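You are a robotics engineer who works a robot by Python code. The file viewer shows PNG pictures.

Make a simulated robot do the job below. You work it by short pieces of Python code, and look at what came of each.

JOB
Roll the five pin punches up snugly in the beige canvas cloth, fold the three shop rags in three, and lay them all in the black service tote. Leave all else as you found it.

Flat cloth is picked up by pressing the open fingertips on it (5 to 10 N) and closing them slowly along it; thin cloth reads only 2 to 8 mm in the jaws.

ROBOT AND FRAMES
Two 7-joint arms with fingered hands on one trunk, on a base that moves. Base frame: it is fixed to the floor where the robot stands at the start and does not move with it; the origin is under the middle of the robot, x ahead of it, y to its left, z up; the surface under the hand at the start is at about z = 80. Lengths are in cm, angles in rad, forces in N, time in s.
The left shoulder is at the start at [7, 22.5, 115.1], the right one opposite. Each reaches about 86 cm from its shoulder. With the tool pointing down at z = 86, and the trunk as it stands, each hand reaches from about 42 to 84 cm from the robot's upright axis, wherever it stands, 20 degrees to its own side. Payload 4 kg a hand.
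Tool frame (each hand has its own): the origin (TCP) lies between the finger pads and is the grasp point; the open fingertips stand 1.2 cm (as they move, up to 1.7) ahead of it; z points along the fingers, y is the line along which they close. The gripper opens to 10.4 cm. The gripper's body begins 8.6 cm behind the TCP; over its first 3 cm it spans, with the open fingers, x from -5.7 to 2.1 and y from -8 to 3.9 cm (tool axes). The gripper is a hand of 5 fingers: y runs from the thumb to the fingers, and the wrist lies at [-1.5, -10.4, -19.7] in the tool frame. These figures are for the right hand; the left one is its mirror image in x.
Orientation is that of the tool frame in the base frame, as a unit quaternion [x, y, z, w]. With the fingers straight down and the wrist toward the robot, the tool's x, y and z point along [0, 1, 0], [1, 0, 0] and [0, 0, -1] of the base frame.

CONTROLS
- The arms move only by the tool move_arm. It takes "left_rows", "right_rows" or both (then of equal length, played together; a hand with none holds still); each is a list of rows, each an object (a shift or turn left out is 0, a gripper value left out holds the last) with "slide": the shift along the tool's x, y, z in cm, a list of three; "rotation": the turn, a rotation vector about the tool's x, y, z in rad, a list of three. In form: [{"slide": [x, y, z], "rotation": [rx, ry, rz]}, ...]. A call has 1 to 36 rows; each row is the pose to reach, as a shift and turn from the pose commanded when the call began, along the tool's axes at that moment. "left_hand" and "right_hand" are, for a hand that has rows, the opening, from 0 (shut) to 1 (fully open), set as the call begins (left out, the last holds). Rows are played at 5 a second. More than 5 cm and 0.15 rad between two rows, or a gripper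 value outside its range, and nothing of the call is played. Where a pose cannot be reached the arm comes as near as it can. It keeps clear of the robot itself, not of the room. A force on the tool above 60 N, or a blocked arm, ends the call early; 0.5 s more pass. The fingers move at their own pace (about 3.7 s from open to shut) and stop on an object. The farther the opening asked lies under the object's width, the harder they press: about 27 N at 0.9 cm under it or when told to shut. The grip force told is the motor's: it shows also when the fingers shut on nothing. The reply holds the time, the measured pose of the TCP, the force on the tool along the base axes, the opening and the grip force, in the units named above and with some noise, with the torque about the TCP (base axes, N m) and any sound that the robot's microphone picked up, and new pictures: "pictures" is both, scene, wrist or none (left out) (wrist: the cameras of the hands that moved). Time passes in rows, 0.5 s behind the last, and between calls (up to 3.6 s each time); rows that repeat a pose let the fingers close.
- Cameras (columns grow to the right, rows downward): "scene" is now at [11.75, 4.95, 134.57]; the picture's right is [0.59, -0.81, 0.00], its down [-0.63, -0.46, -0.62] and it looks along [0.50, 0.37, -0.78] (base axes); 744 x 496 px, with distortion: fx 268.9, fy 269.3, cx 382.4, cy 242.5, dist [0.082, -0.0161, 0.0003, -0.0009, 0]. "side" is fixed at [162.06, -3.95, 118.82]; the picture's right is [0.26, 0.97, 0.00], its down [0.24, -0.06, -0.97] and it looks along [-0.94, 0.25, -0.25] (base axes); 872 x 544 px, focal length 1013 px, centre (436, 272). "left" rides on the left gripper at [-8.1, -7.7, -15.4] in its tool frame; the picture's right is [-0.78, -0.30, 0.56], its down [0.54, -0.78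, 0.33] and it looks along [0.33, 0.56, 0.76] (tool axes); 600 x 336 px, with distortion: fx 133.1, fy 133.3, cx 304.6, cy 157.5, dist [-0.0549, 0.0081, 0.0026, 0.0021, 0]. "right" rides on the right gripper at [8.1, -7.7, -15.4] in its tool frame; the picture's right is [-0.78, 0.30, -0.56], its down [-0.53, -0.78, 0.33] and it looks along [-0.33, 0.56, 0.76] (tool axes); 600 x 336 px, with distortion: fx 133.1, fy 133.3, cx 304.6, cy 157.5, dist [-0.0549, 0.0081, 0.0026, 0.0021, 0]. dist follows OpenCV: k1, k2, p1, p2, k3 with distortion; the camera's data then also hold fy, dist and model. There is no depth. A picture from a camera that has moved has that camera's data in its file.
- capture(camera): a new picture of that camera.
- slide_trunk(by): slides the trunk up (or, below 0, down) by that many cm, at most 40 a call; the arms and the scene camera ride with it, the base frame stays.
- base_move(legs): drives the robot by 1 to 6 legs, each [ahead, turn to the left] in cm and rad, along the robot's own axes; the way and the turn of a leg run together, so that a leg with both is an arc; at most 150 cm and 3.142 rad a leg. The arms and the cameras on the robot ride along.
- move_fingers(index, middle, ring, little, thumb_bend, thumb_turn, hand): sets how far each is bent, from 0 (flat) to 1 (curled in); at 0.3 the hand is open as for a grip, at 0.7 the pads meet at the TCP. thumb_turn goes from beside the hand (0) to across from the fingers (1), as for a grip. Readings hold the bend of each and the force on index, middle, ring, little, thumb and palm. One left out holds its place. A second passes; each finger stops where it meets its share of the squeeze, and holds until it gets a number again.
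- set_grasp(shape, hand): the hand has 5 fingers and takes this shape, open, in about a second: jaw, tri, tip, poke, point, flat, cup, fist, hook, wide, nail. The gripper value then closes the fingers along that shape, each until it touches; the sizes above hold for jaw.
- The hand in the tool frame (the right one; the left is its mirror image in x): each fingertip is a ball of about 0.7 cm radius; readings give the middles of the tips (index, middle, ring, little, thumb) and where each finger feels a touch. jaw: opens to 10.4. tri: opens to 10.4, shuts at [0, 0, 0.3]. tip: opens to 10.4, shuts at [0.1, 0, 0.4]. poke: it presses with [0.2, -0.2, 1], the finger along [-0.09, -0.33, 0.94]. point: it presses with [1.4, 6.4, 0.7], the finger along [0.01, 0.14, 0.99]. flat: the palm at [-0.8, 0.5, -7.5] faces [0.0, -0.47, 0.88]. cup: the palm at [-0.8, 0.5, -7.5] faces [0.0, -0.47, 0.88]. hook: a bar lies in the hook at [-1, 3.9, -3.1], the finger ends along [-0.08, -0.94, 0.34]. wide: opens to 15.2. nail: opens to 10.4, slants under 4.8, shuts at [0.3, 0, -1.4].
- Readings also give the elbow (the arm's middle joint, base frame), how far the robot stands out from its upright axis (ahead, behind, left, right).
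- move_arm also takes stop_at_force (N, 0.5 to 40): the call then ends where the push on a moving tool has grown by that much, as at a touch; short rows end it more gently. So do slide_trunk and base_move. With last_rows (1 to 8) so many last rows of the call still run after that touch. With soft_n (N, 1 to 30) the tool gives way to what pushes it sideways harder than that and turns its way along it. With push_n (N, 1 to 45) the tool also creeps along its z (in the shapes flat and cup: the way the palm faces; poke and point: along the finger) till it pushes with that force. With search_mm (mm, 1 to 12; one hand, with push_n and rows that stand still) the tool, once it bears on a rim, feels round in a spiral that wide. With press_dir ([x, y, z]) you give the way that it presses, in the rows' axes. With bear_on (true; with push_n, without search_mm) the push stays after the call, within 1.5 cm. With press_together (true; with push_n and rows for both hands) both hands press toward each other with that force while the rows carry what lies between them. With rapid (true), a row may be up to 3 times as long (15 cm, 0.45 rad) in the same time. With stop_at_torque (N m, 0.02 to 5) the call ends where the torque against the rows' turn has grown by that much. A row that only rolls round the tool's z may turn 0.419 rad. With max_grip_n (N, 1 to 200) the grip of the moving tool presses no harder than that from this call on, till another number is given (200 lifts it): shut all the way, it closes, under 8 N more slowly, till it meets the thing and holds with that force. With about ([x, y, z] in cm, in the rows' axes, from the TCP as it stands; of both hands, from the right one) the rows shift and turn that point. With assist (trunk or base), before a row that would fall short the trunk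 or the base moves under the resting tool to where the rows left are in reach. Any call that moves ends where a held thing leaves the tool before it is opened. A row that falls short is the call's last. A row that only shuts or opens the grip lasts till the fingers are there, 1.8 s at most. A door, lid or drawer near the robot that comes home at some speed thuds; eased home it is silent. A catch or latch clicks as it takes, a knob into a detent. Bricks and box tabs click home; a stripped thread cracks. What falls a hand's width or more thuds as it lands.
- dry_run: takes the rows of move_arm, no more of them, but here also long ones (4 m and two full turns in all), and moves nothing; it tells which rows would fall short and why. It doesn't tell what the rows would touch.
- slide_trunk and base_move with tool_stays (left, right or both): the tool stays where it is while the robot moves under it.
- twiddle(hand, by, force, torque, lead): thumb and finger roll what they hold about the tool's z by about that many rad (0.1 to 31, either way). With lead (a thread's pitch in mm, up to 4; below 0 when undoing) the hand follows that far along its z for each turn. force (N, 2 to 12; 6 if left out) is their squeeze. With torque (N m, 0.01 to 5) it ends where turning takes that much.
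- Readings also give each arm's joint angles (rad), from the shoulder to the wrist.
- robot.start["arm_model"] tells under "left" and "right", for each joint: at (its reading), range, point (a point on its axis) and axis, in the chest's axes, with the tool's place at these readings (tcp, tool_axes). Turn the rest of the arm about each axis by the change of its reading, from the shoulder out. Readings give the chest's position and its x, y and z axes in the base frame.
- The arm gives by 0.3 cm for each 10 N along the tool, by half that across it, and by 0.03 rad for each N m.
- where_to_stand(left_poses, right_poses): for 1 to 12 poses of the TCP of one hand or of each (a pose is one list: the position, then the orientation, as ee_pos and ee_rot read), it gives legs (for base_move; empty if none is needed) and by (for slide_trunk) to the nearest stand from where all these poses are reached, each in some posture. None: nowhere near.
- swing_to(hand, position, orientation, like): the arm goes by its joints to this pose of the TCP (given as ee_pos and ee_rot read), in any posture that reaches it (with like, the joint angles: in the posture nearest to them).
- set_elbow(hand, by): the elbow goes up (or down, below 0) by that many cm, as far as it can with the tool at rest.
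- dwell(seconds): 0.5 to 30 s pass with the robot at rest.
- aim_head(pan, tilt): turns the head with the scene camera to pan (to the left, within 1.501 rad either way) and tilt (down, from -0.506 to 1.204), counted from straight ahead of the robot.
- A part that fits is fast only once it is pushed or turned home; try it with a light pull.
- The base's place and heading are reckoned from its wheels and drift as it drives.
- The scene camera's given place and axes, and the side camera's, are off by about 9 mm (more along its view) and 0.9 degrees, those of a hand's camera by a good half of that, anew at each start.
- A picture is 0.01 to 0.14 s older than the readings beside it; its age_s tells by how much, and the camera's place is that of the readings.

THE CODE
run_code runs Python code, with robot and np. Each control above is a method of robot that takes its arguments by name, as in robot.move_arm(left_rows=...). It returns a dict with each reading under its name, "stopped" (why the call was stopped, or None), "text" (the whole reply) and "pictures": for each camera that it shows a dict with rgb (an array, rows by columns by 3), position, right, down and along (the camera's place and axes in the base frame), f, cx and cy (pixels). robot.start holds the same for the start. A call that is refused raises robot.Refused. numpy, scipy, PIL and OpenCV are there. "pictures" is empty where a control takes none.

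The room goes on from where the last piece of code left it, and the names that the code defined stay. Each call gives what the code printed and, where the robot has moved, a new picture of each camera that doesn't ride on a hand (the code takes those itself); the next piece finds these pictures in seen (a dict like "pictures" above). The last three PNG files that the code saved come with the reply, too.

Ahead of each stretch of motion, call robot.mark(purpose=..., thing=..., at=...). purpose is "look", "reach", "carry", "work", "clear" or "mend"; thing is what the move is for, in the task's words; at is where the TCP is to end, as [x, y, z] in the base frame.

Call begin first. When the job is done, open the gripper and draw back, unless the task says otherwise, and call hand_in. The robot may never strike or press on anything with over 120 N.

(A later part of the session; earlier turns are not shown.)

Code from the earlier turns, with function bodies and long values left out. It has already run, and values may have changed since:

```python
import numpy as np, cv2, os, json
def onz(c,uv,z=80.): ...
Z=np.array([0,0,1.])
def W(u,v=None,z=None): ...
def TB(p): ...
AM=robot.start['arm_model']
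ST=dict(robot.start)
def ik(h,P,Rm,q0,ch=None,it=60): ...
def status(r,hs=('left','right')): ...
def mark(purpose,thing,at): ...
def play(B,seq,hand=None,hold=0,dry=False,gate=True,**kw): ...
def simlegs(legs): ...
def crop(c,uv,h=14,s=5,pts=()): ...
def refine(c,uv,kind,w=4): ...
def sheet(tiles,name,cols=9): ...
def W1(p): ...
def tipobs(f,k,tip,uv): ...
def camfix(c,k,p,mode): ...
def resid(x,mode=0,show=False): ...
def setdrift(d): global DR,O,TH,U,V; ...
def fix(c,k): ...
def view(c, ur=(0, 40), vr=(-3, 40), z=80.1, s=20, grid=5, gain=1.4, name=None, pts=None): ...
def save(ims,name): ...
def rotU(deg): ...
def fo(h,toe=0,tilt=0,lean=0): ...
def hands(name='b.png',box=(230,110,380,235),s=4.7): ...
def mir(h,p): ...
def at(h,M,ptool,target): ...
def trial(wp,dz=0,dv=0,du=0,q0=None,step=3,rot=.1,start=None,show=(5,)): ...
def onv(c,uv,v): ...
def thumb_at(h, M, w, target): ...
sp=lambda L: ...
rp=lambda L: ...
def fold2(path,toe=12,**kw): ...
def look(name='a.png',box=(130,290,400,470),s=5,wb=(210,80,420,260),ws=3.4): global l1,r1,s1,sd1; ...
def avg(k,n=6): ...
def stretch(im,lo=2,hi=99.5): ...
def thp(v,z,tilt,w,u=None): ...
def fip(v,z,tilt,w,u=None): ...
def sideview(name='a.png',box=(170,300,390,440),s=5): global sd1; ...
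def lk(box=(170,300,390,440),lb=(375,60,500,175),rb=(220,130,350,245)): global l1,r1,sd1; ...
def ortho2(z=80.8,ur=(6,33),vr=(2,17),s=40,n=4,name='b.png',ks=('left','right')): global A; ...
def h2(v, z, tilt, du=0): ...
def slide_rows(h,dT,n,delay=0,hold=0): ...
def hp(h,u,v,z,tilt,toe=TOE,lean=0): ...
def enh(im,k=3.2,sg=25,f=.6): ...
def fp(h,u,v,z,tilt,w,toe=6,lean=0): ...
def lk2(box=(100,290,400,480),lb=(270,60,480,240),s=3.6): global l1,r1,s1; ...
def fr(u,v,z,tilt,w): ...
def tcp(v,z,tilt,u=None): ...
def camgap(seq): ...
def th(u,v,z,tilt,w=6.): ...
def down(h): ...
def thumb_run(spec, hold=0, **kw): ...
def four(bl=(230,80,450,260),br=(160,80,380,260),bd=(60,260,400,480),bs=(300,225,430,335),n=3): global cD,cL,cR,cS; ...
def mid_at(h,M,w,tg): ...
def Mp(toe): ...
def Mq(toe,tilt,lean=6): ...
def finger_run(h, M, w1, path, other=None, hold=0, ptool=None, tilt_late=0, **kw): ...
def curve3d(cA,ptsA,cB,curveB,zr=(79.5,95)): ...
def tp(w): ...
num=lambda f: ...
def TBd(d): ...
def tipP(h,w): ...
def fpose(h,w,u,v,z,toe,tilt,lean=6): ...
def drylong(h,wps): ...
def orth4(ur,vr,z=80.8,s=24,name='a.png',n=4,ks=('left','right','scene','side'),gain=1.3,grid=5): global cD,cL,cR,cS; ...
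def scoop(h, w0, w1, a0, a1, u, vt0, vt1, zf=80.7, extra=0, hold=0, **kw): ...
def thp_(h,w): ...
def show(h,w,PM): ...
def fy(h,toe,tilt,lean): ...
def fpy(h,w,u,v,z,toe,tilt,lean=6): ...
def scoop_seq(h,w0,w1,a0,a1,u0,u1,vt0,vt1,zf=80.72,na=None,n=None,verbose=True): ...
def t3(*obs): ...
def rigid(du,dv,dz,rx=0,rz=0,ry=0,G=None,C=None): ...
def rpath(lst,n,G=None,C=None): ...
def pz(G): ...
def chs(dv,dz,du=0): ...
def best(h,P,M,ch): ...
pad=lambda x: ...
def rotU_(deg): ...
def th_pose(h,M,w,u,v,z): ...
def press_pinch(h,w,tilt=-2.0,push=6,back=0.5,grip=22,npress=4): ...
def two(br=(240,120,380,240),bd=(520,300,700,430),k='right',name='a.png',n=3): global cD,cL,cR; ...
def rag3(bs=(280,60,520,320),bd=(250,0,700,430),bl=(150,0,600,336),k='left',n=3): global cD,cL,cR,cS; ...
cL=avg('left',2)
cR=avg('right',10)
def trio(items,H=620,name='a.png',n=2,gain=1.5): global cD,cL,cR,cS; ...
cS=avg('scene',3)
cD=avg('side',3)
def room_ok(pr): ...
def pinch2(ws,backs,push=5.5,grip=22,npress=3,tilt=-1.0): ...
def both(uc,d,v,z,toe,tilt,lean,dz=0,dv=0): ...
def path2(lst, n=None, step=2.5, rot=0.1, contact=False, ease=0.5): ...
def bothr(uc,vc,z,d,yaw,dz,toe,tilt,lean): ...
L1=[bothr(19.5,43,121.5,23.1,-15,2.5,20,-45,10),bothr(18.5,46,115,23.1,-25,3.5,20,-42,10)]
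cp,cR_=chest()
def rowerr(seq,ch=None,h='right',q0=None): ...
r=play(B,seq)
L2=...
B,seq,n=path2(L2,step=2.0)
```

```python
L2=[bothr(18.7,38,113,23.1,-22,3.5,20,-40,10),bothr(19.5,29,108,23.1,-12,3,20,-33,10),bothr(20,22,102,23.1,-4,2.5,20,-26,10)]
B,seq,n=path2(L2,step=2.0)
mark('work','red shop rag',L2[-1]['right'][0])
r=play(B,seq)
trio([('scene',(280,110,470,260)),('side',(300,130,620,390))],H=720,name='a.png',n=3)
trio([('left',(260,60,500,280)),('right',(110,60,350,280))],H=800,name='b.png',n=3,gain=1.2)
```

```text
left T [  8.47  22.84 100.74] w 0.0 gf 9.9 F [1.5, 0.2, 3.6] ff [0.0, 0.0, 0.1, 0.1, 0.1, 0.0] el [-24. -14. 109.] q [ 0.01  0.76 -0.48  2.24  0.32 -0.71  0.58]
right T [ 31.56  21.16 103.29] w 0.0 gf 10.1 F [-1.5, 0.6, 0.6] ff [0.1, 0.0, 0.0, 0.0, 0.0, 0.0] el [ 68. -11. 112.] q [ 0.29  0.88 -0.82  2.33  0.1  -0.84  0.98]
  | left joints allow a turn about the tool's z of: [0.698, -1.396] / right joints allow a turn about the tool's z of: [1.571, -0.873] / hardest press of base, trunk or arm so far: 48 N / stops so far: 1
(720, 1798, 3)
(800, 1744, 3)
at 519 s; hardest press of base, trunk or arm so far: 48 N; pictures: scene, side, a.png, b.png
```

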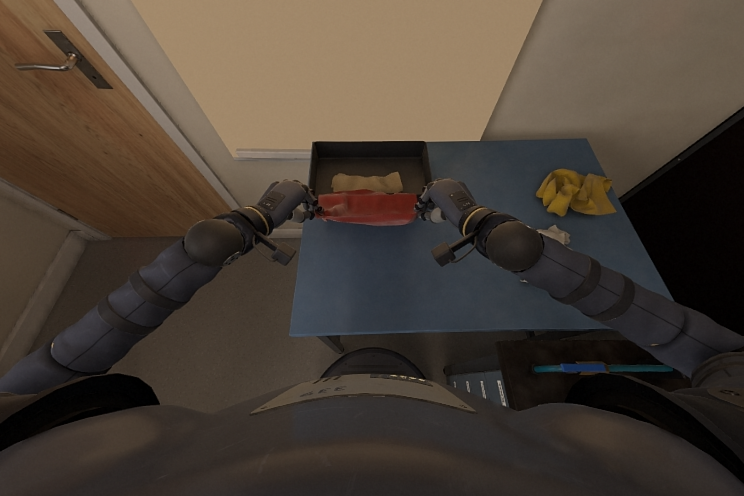

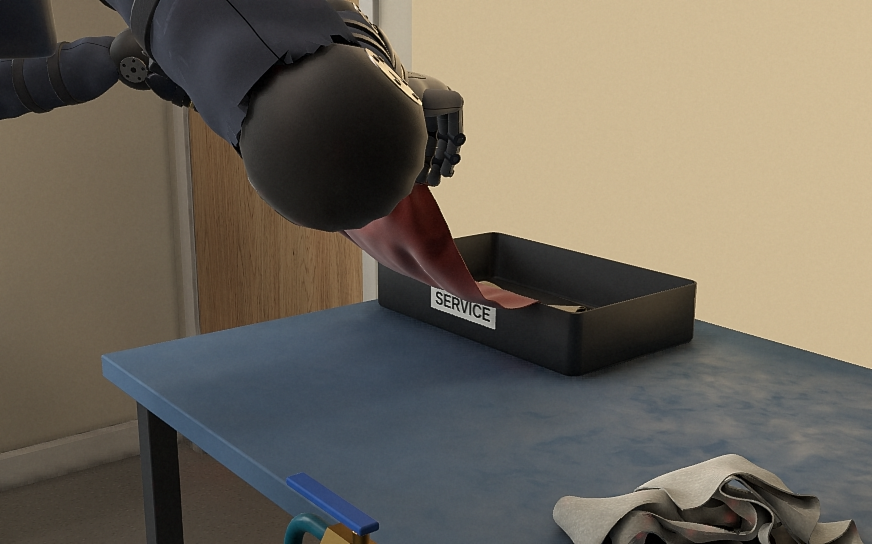

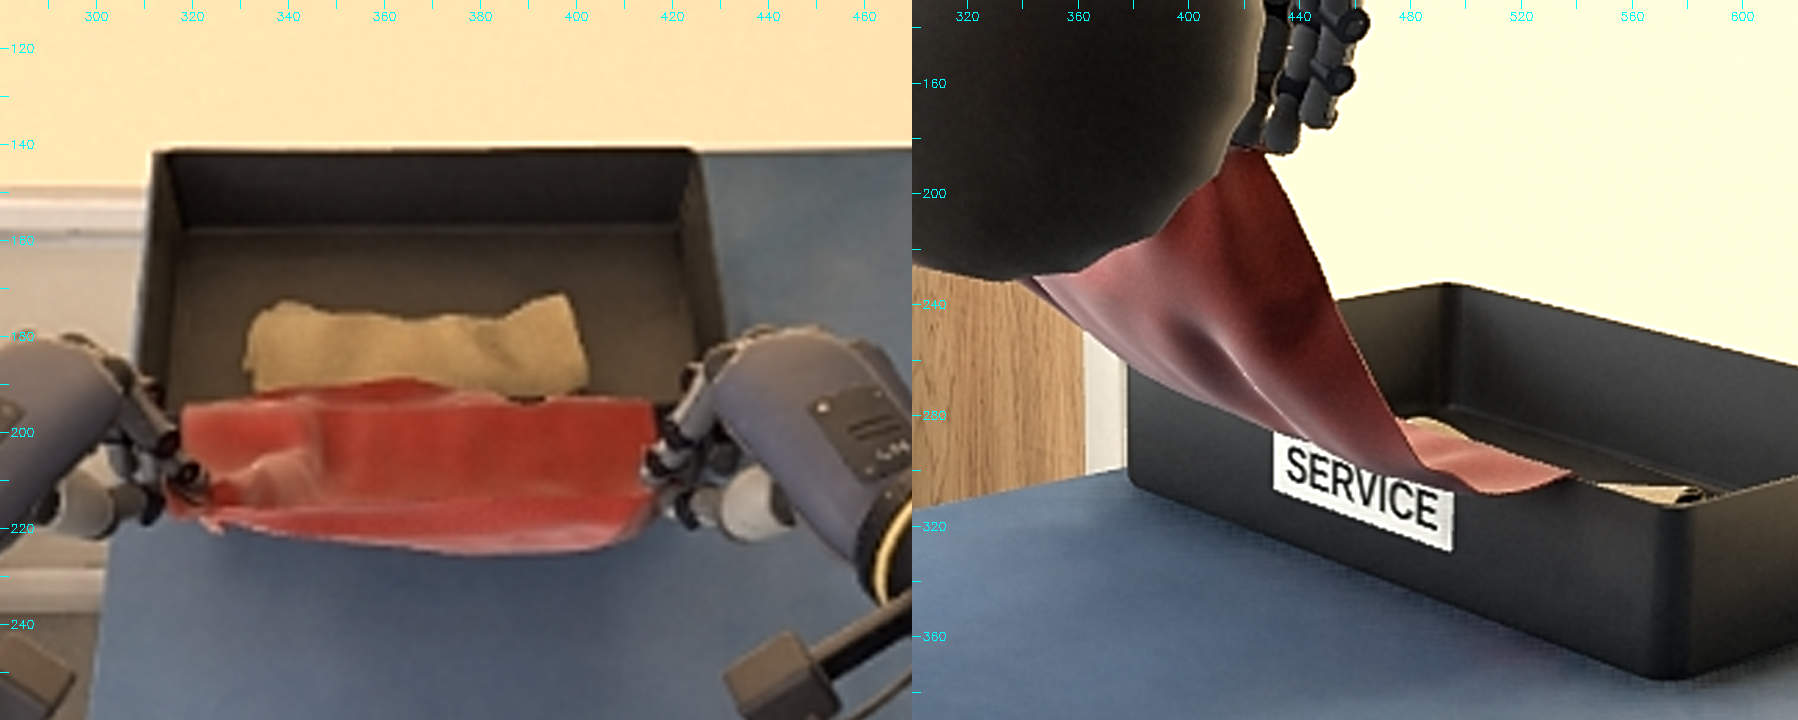

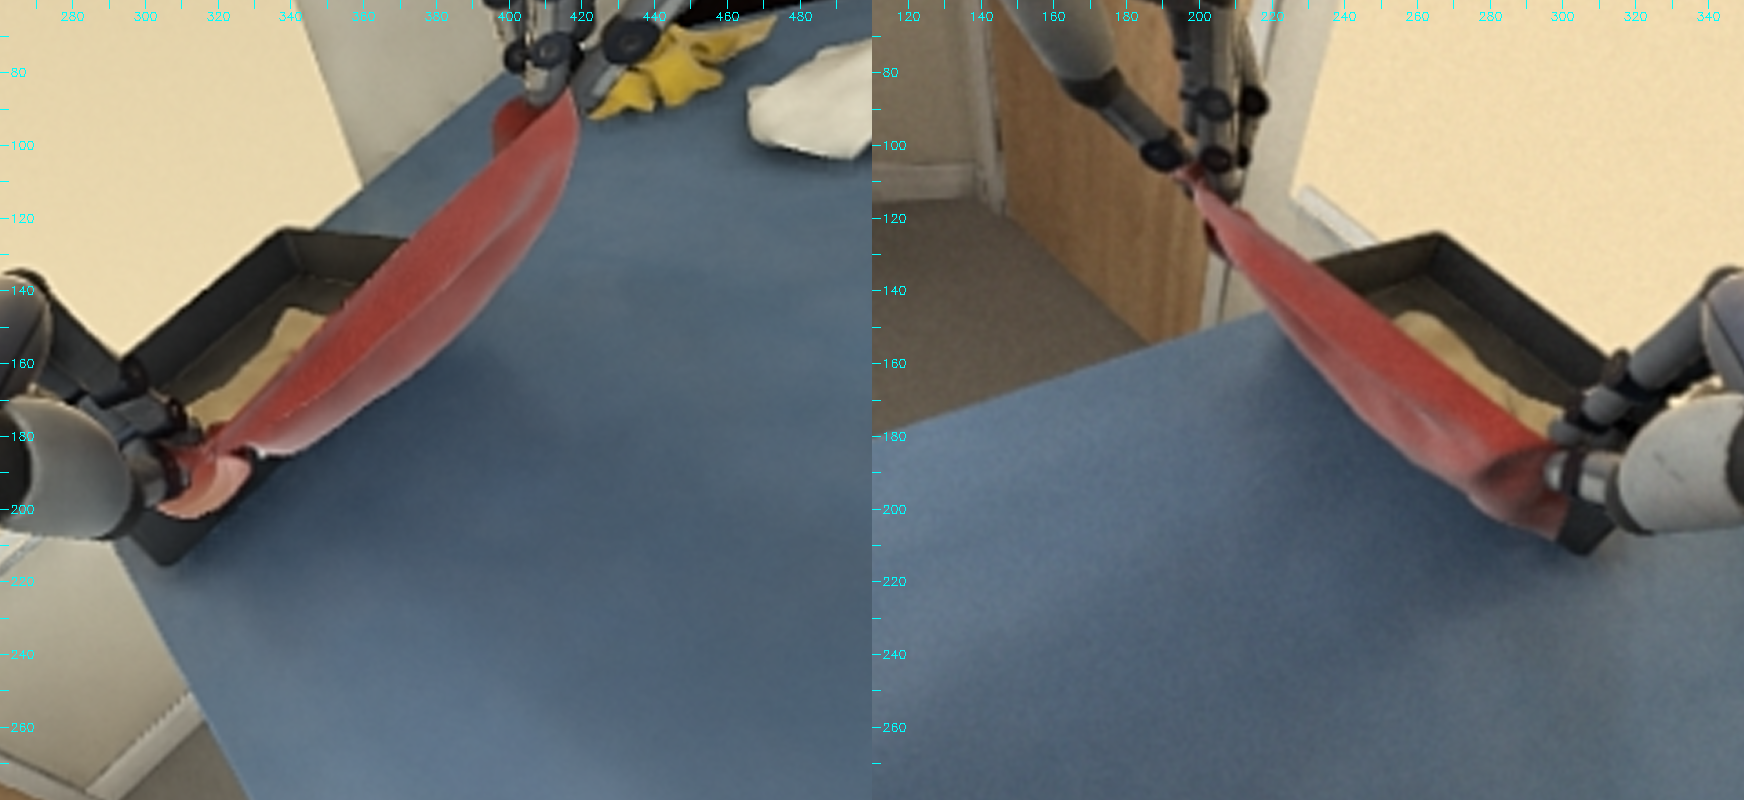

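```python
L3=[bothr(20,18.5,96,23.1,-2,2.2,20,-21,10),bothr(20,14,92.5,23.1,0,2,20,-16,10),bothr(20,10.5,91.5,23.1,0,2,20,-13,10)]
B,seq,n=path2(L3,step=1.5)
print(n,camgap(seq).min())
mark('work','red shop rag',L3[-1]['right'][0])
r=play(B,seq)
trio([('scene',(280,170,470,300)),('side',(220,200,600,450))],H=620,name='a.png',n=3)
trio([('left',(240,60,480,280)),('right',(130,60,370,280))],H=800,name='b.png',n=3,gain=1.2)
```

```text
14 20.825815067442825
left T [ 8.58 10.52 90.51] w 0.0 gf 9.5 F [-0.2, -0.4, 1.1] ff [0.1, 0.0, 0.0, 0.1, 0.1, 0.1] el [-23. -24. 108.] q [-0.37  0.69 -0.49  2.28  0.05 -0.74  0.61]
right T [31.47 10.54 92.49] w 0.0 gf 9.6 F [-1.3, 0.2, -0.9] ff [0.0, 0.0, 0.0, 0.1, 0.0, 0.0] el [ 68. -17. 111.] q [ 0.02  0.9  -0.92  2.32 -0.08 -0.83  1.02]
  | left joints allow a turn about the tool's z of: [0.873, -1.047] / right joints allow a turn about the tool's z of: [1.745, -0.873] / hardest press of base, trunk or arm so far: 48 N / stops so far: 1
(620, 1848, 3)
(800, 1744, 3)
at 523 s; hardest press of base, trunk or arm so far: 48 N; pictures: scene, side, a.png, b.png
```

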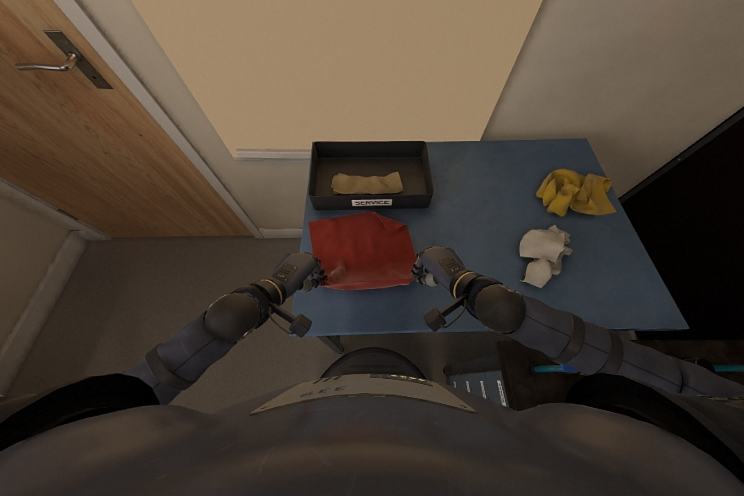

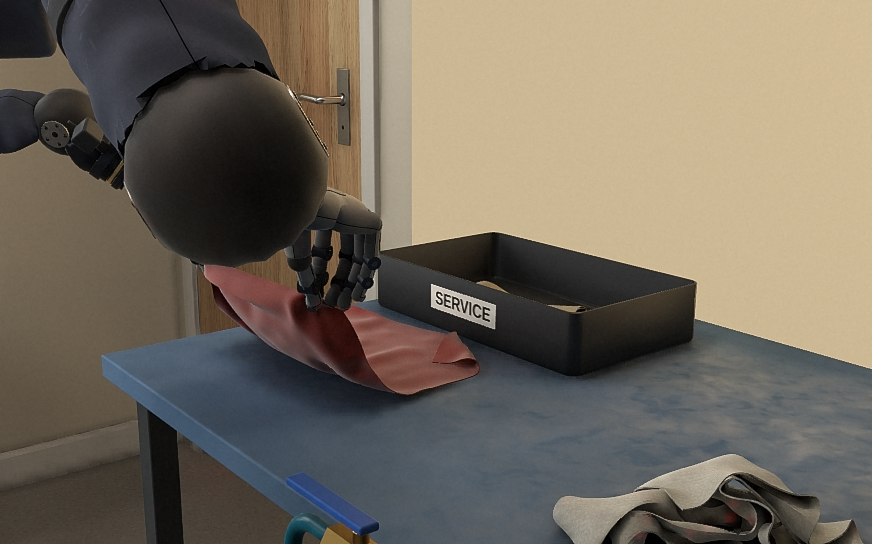

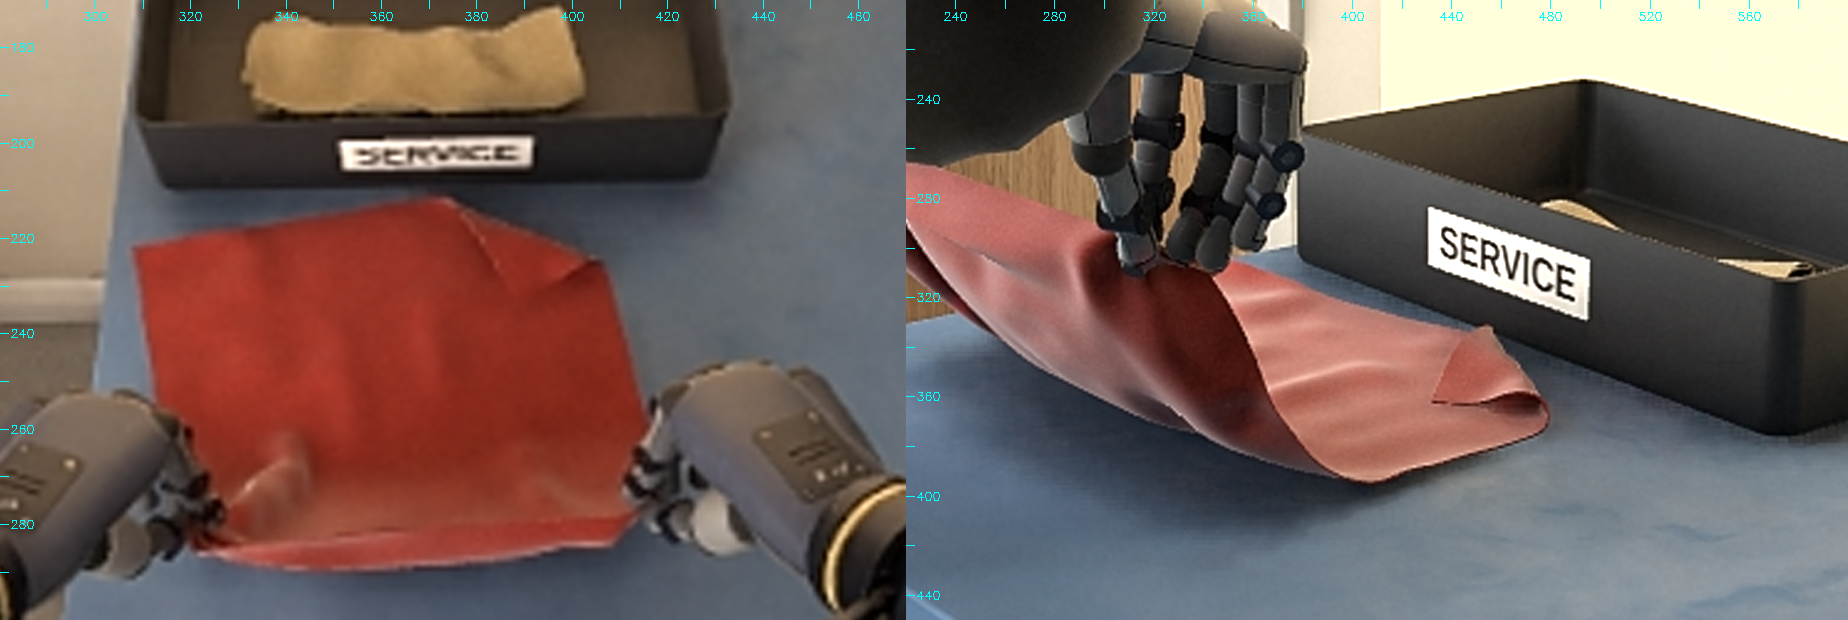

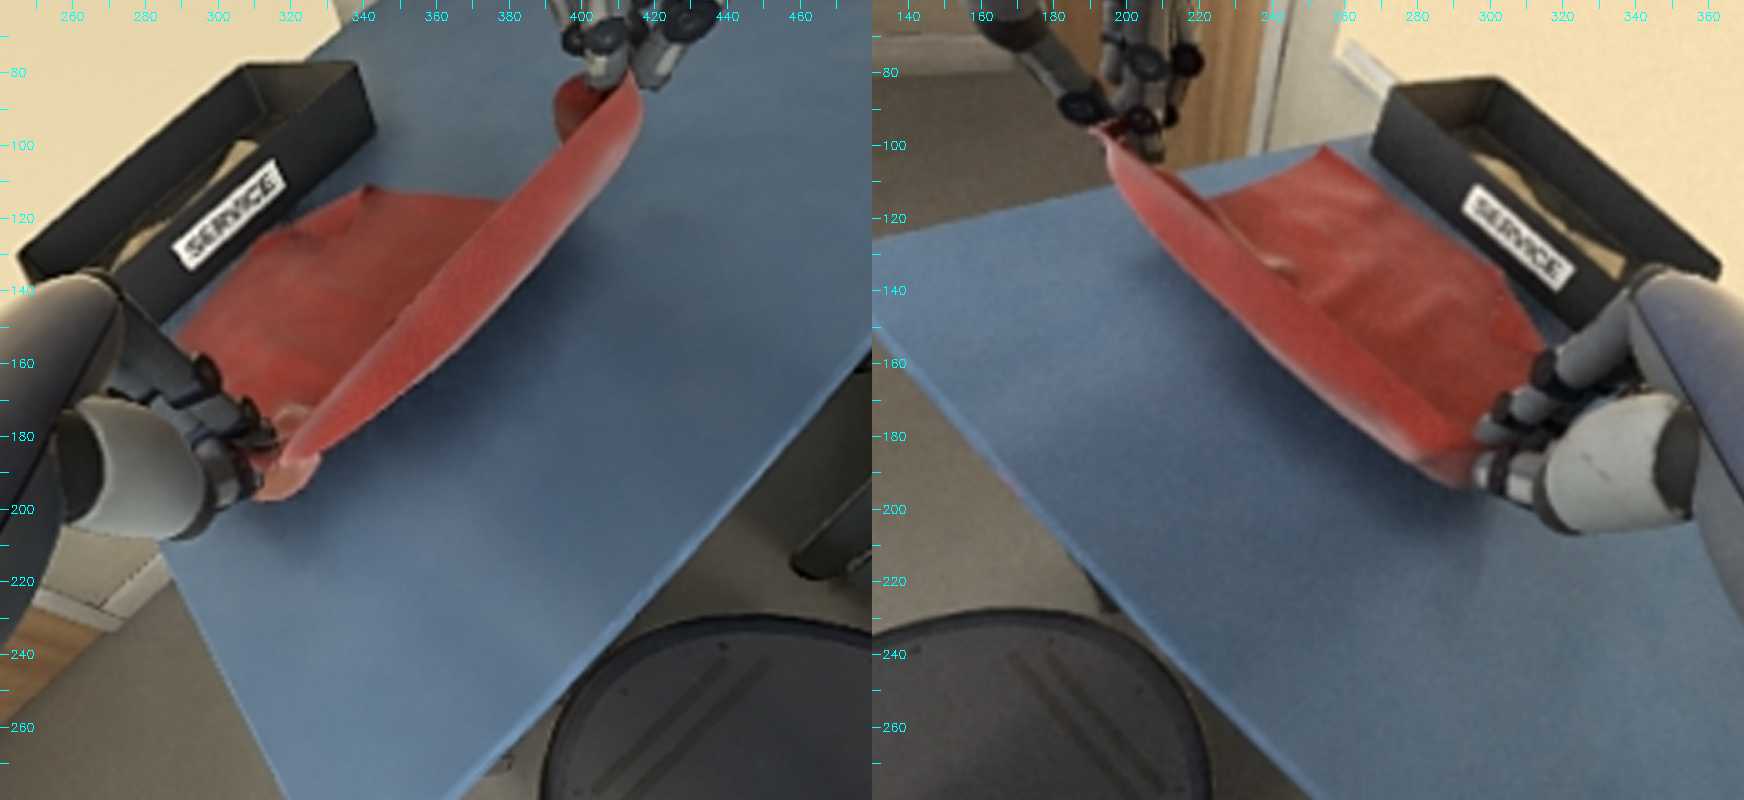

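```python
orth4((-2,42),(2,40),z=80.4,s=19,name='a.png')
print('B',t3((cS,(308,221.5)),(cR,(255,100))))
print('Cear tip',t3((cS,(388.5,233)),(cD,(433,362))))
print('ear left',t3((cS,(375,211.5)),(cD,(454,332)),(cR,(302,134))))
print('ear right',t3((cS,(406,224.5)),(cD,(479,366))))
print('DC touch',TB(onz(cD,[(408,394)],80.2)[0]))
```

```text
B [ 1.5 32.7 80.7]
Cear tip [26.  28.5 80.2]
ear left [21.8 35.2 81.5]
ear right [31.4 31.  80.8]
DC touch [32.17  20.388 80.2  ]
at 523 s; hardest press of base, trunk or arm so far: 48 N; pictures: a.png
```

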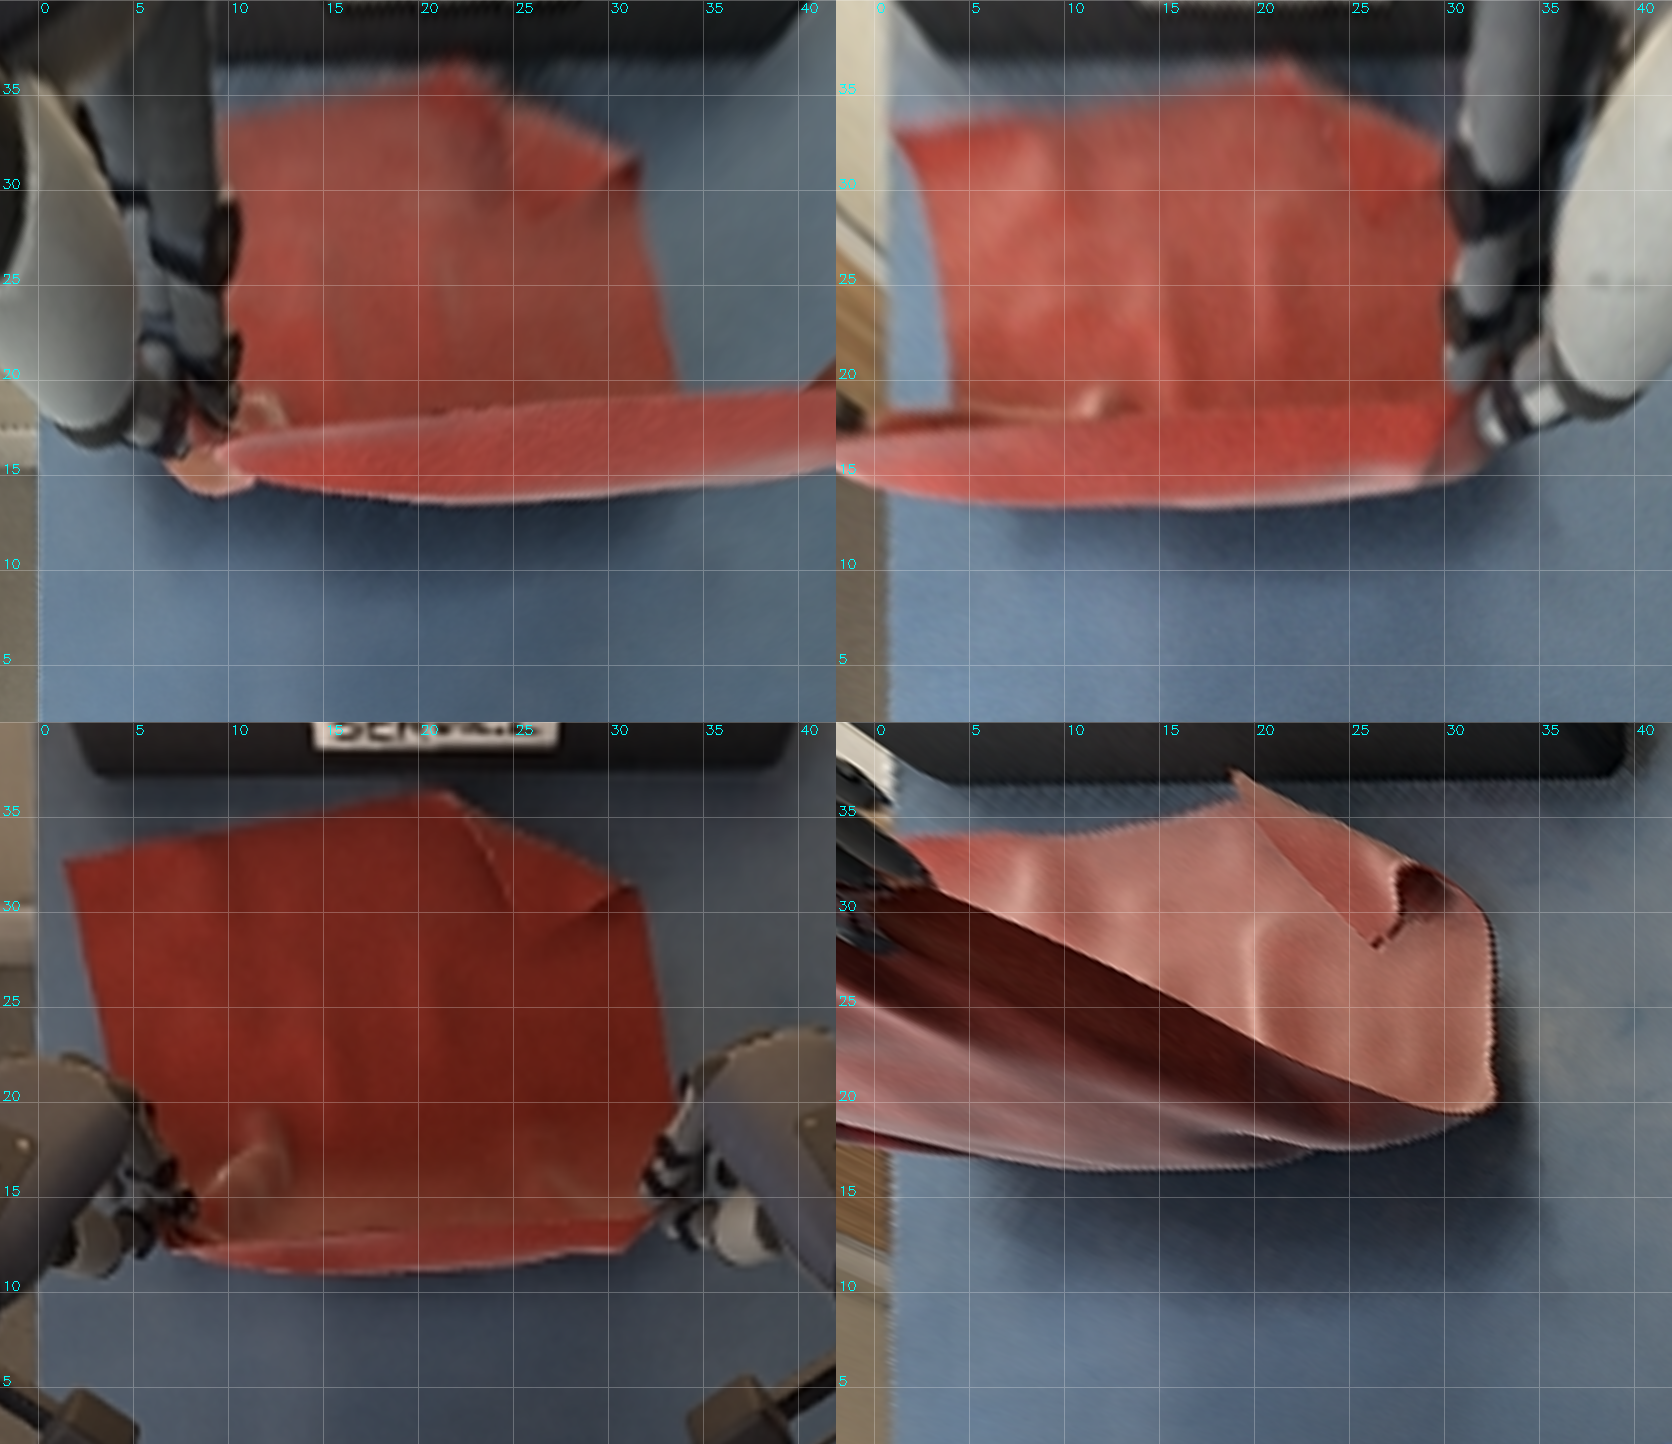

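```python
L4=[{'left':(W(9.3,9.7,90.3),fy('left',20,-13,10)),'right':(W(32,6.2,93.5),fy('right',17,-10,10))}]
print(np.linalg.norm(L4[0]['left'][0]-L4[0]['right'][0]))
B,seq,n=path2(L4,step=1.2)
print(n,camgap(seq).min())
mark('work','red shop rag',L4[-1]['right'][0])
r=play(B,seq)
orth4((-2,42),(2,40),z=80.4,s=19,name='a.png')
```

```text
23.19008408781649
5 20.085978841761776
left T [ 9.27  9.65 90.25] w 0.0 gf 10.0 F [-0.6, 0.8, 1.8] ff [0.1, 0.0, 0.0, 0.1, 0.0, 0.0] el [-22. -25. 108.] q [-0.4   0.66 -0.5   2.29 -0.   -0.74  0.63]
right T [32.03  6.2  93.57] w 0.0 gf 10.0 F [-0.4, 0.8, -0.1] ff [0.1, 0.1, 0.0, 0.0, 0.0, 0.0] el [ 68. -20. 112.] q [-0.1   0.94 -0.91  2.44 -0.16 -0.93  1.07]
  | left joints allow a turn about the tool's z of: [1.047, -1.047] / right joints allow a turn about the tool's z of: [1.745, -1.047] / hardest press of base, trunk or arm so far: 48 N / stops so far: 1
at 524 s; hardest press of base, trunk or arm so far: 48 N; pictures: scene, side, a.png
```

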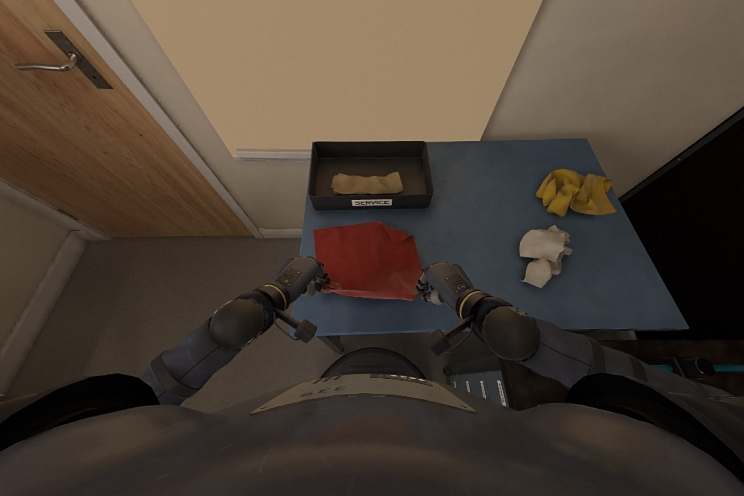

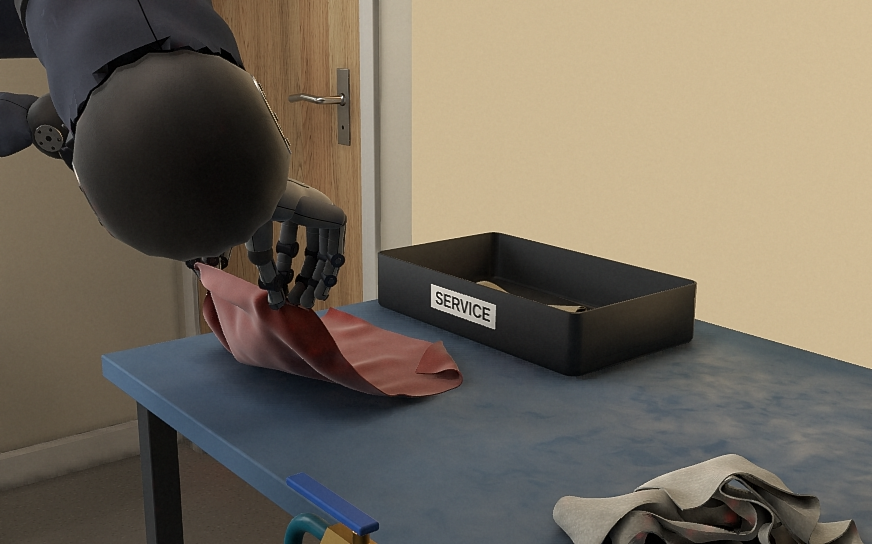

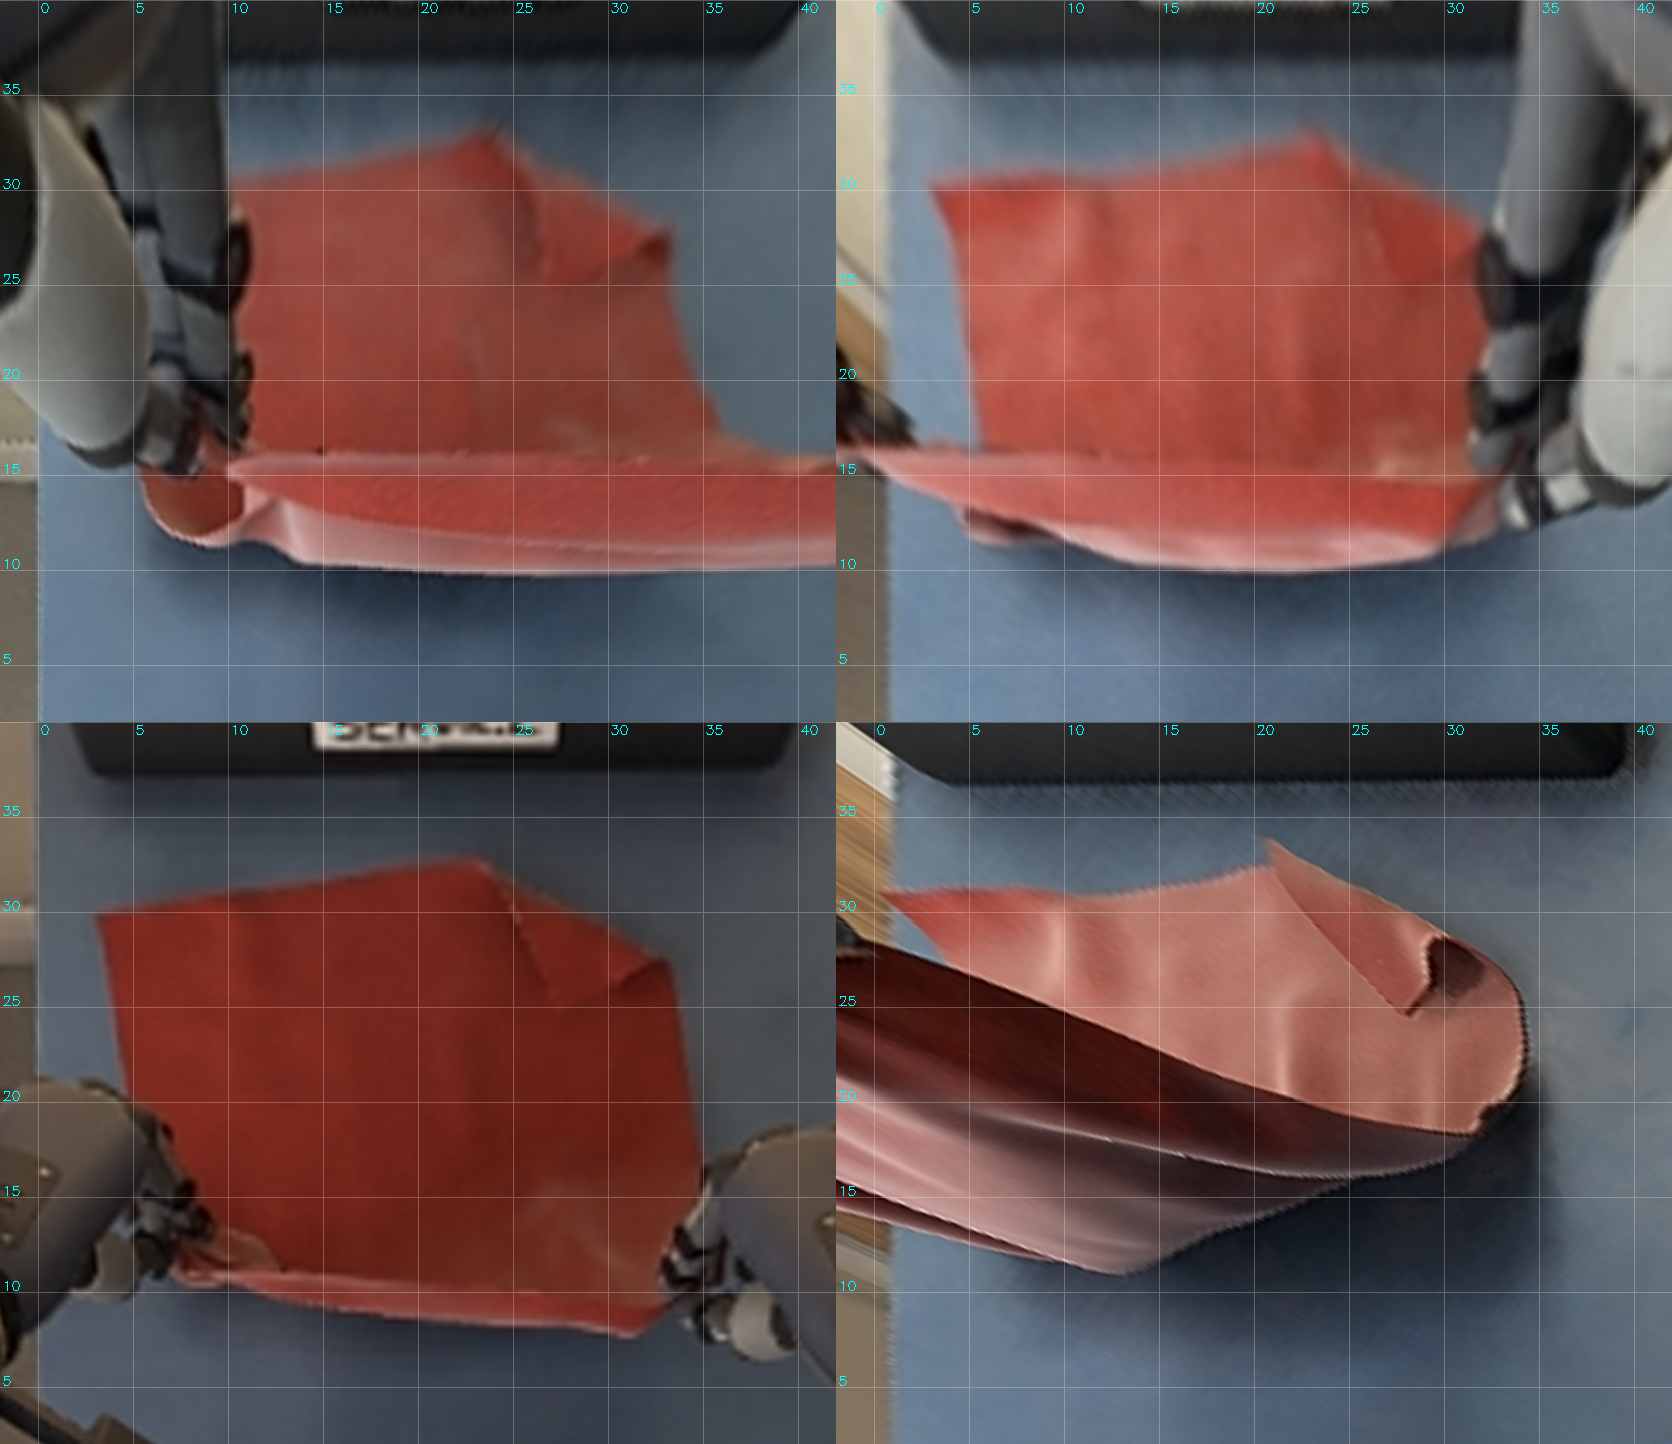

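```python
def LR(l,r): return {'left':(W(*l[:3]),fy('left',*l[3:])),'right':(W(*r[:3]),fy('right',*r[3:]))}
L5=[LR((8.8,10.0,87.8,18,-10,9),(31.7,11,90.6,20,-8,9)),LR((8.1,13,85.3,16,-5,8),(31,16,87,22,-4,8)),LR((7.5,16,82.7,15,0,7),(30.3,21,82.7,24,0,7))]
B,seq,n=path2(L5,step=1.6)
print(n,camgap(seq).min(),np.round([np.linalg.norm(a[0]-b[0]) for a,b in zip(seq['left'],seq['right'])],1))
mark('work','red shop rag',L5[-1]['right'][0])
r=play(B,seq)
orth4((-2,42),(2,40),z=80.6,s=19,name='a.png')
trio([('side',(200,270,520,440))],H=700,name='b.png',n=3)
```

```text
14 16.947966845535156 [23.2 23.1 23.1 23.1 23.1 23.1 23.2 23.2 23.2 23.2 23.2 23.3 23.3 23.3]
left T [ 7.54 16.02 82.64] w 0.0 gf 10.1 F [1.2, 0.8, 1.2] ff [0.1, 0.0, 0.0, 0.1, 0.1, 0.0] el [-19. -17. 104.] q [-0.1   0.55 -0.58  1.96  0.18 -0.92  0.56]
right T [30.24 20.95 82.55] w 0.0 gf 10.0 F [-0.8, -2.0, 0.1] ff [0.0, 0.0, 0.0, 0.1, 0.1, 0.0] el [ 61.  -6. 108.] q [ 0.41  0.64 -1.07  1.75  0.39 -0.82  0.67]
  | left joints allow a turn about the tool's z of: [4.014, -1.396] / right joints allow a turn about the tool's z of: [1.92, -0.524] / hardest press of base, trunk or arm so far: 48 N / stops so far: 1
(699, 1317, 3)
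at 528 s; hardest press of base, trunk or arm so far: 48 N; pictures: scene, side, a.png, b.png
```

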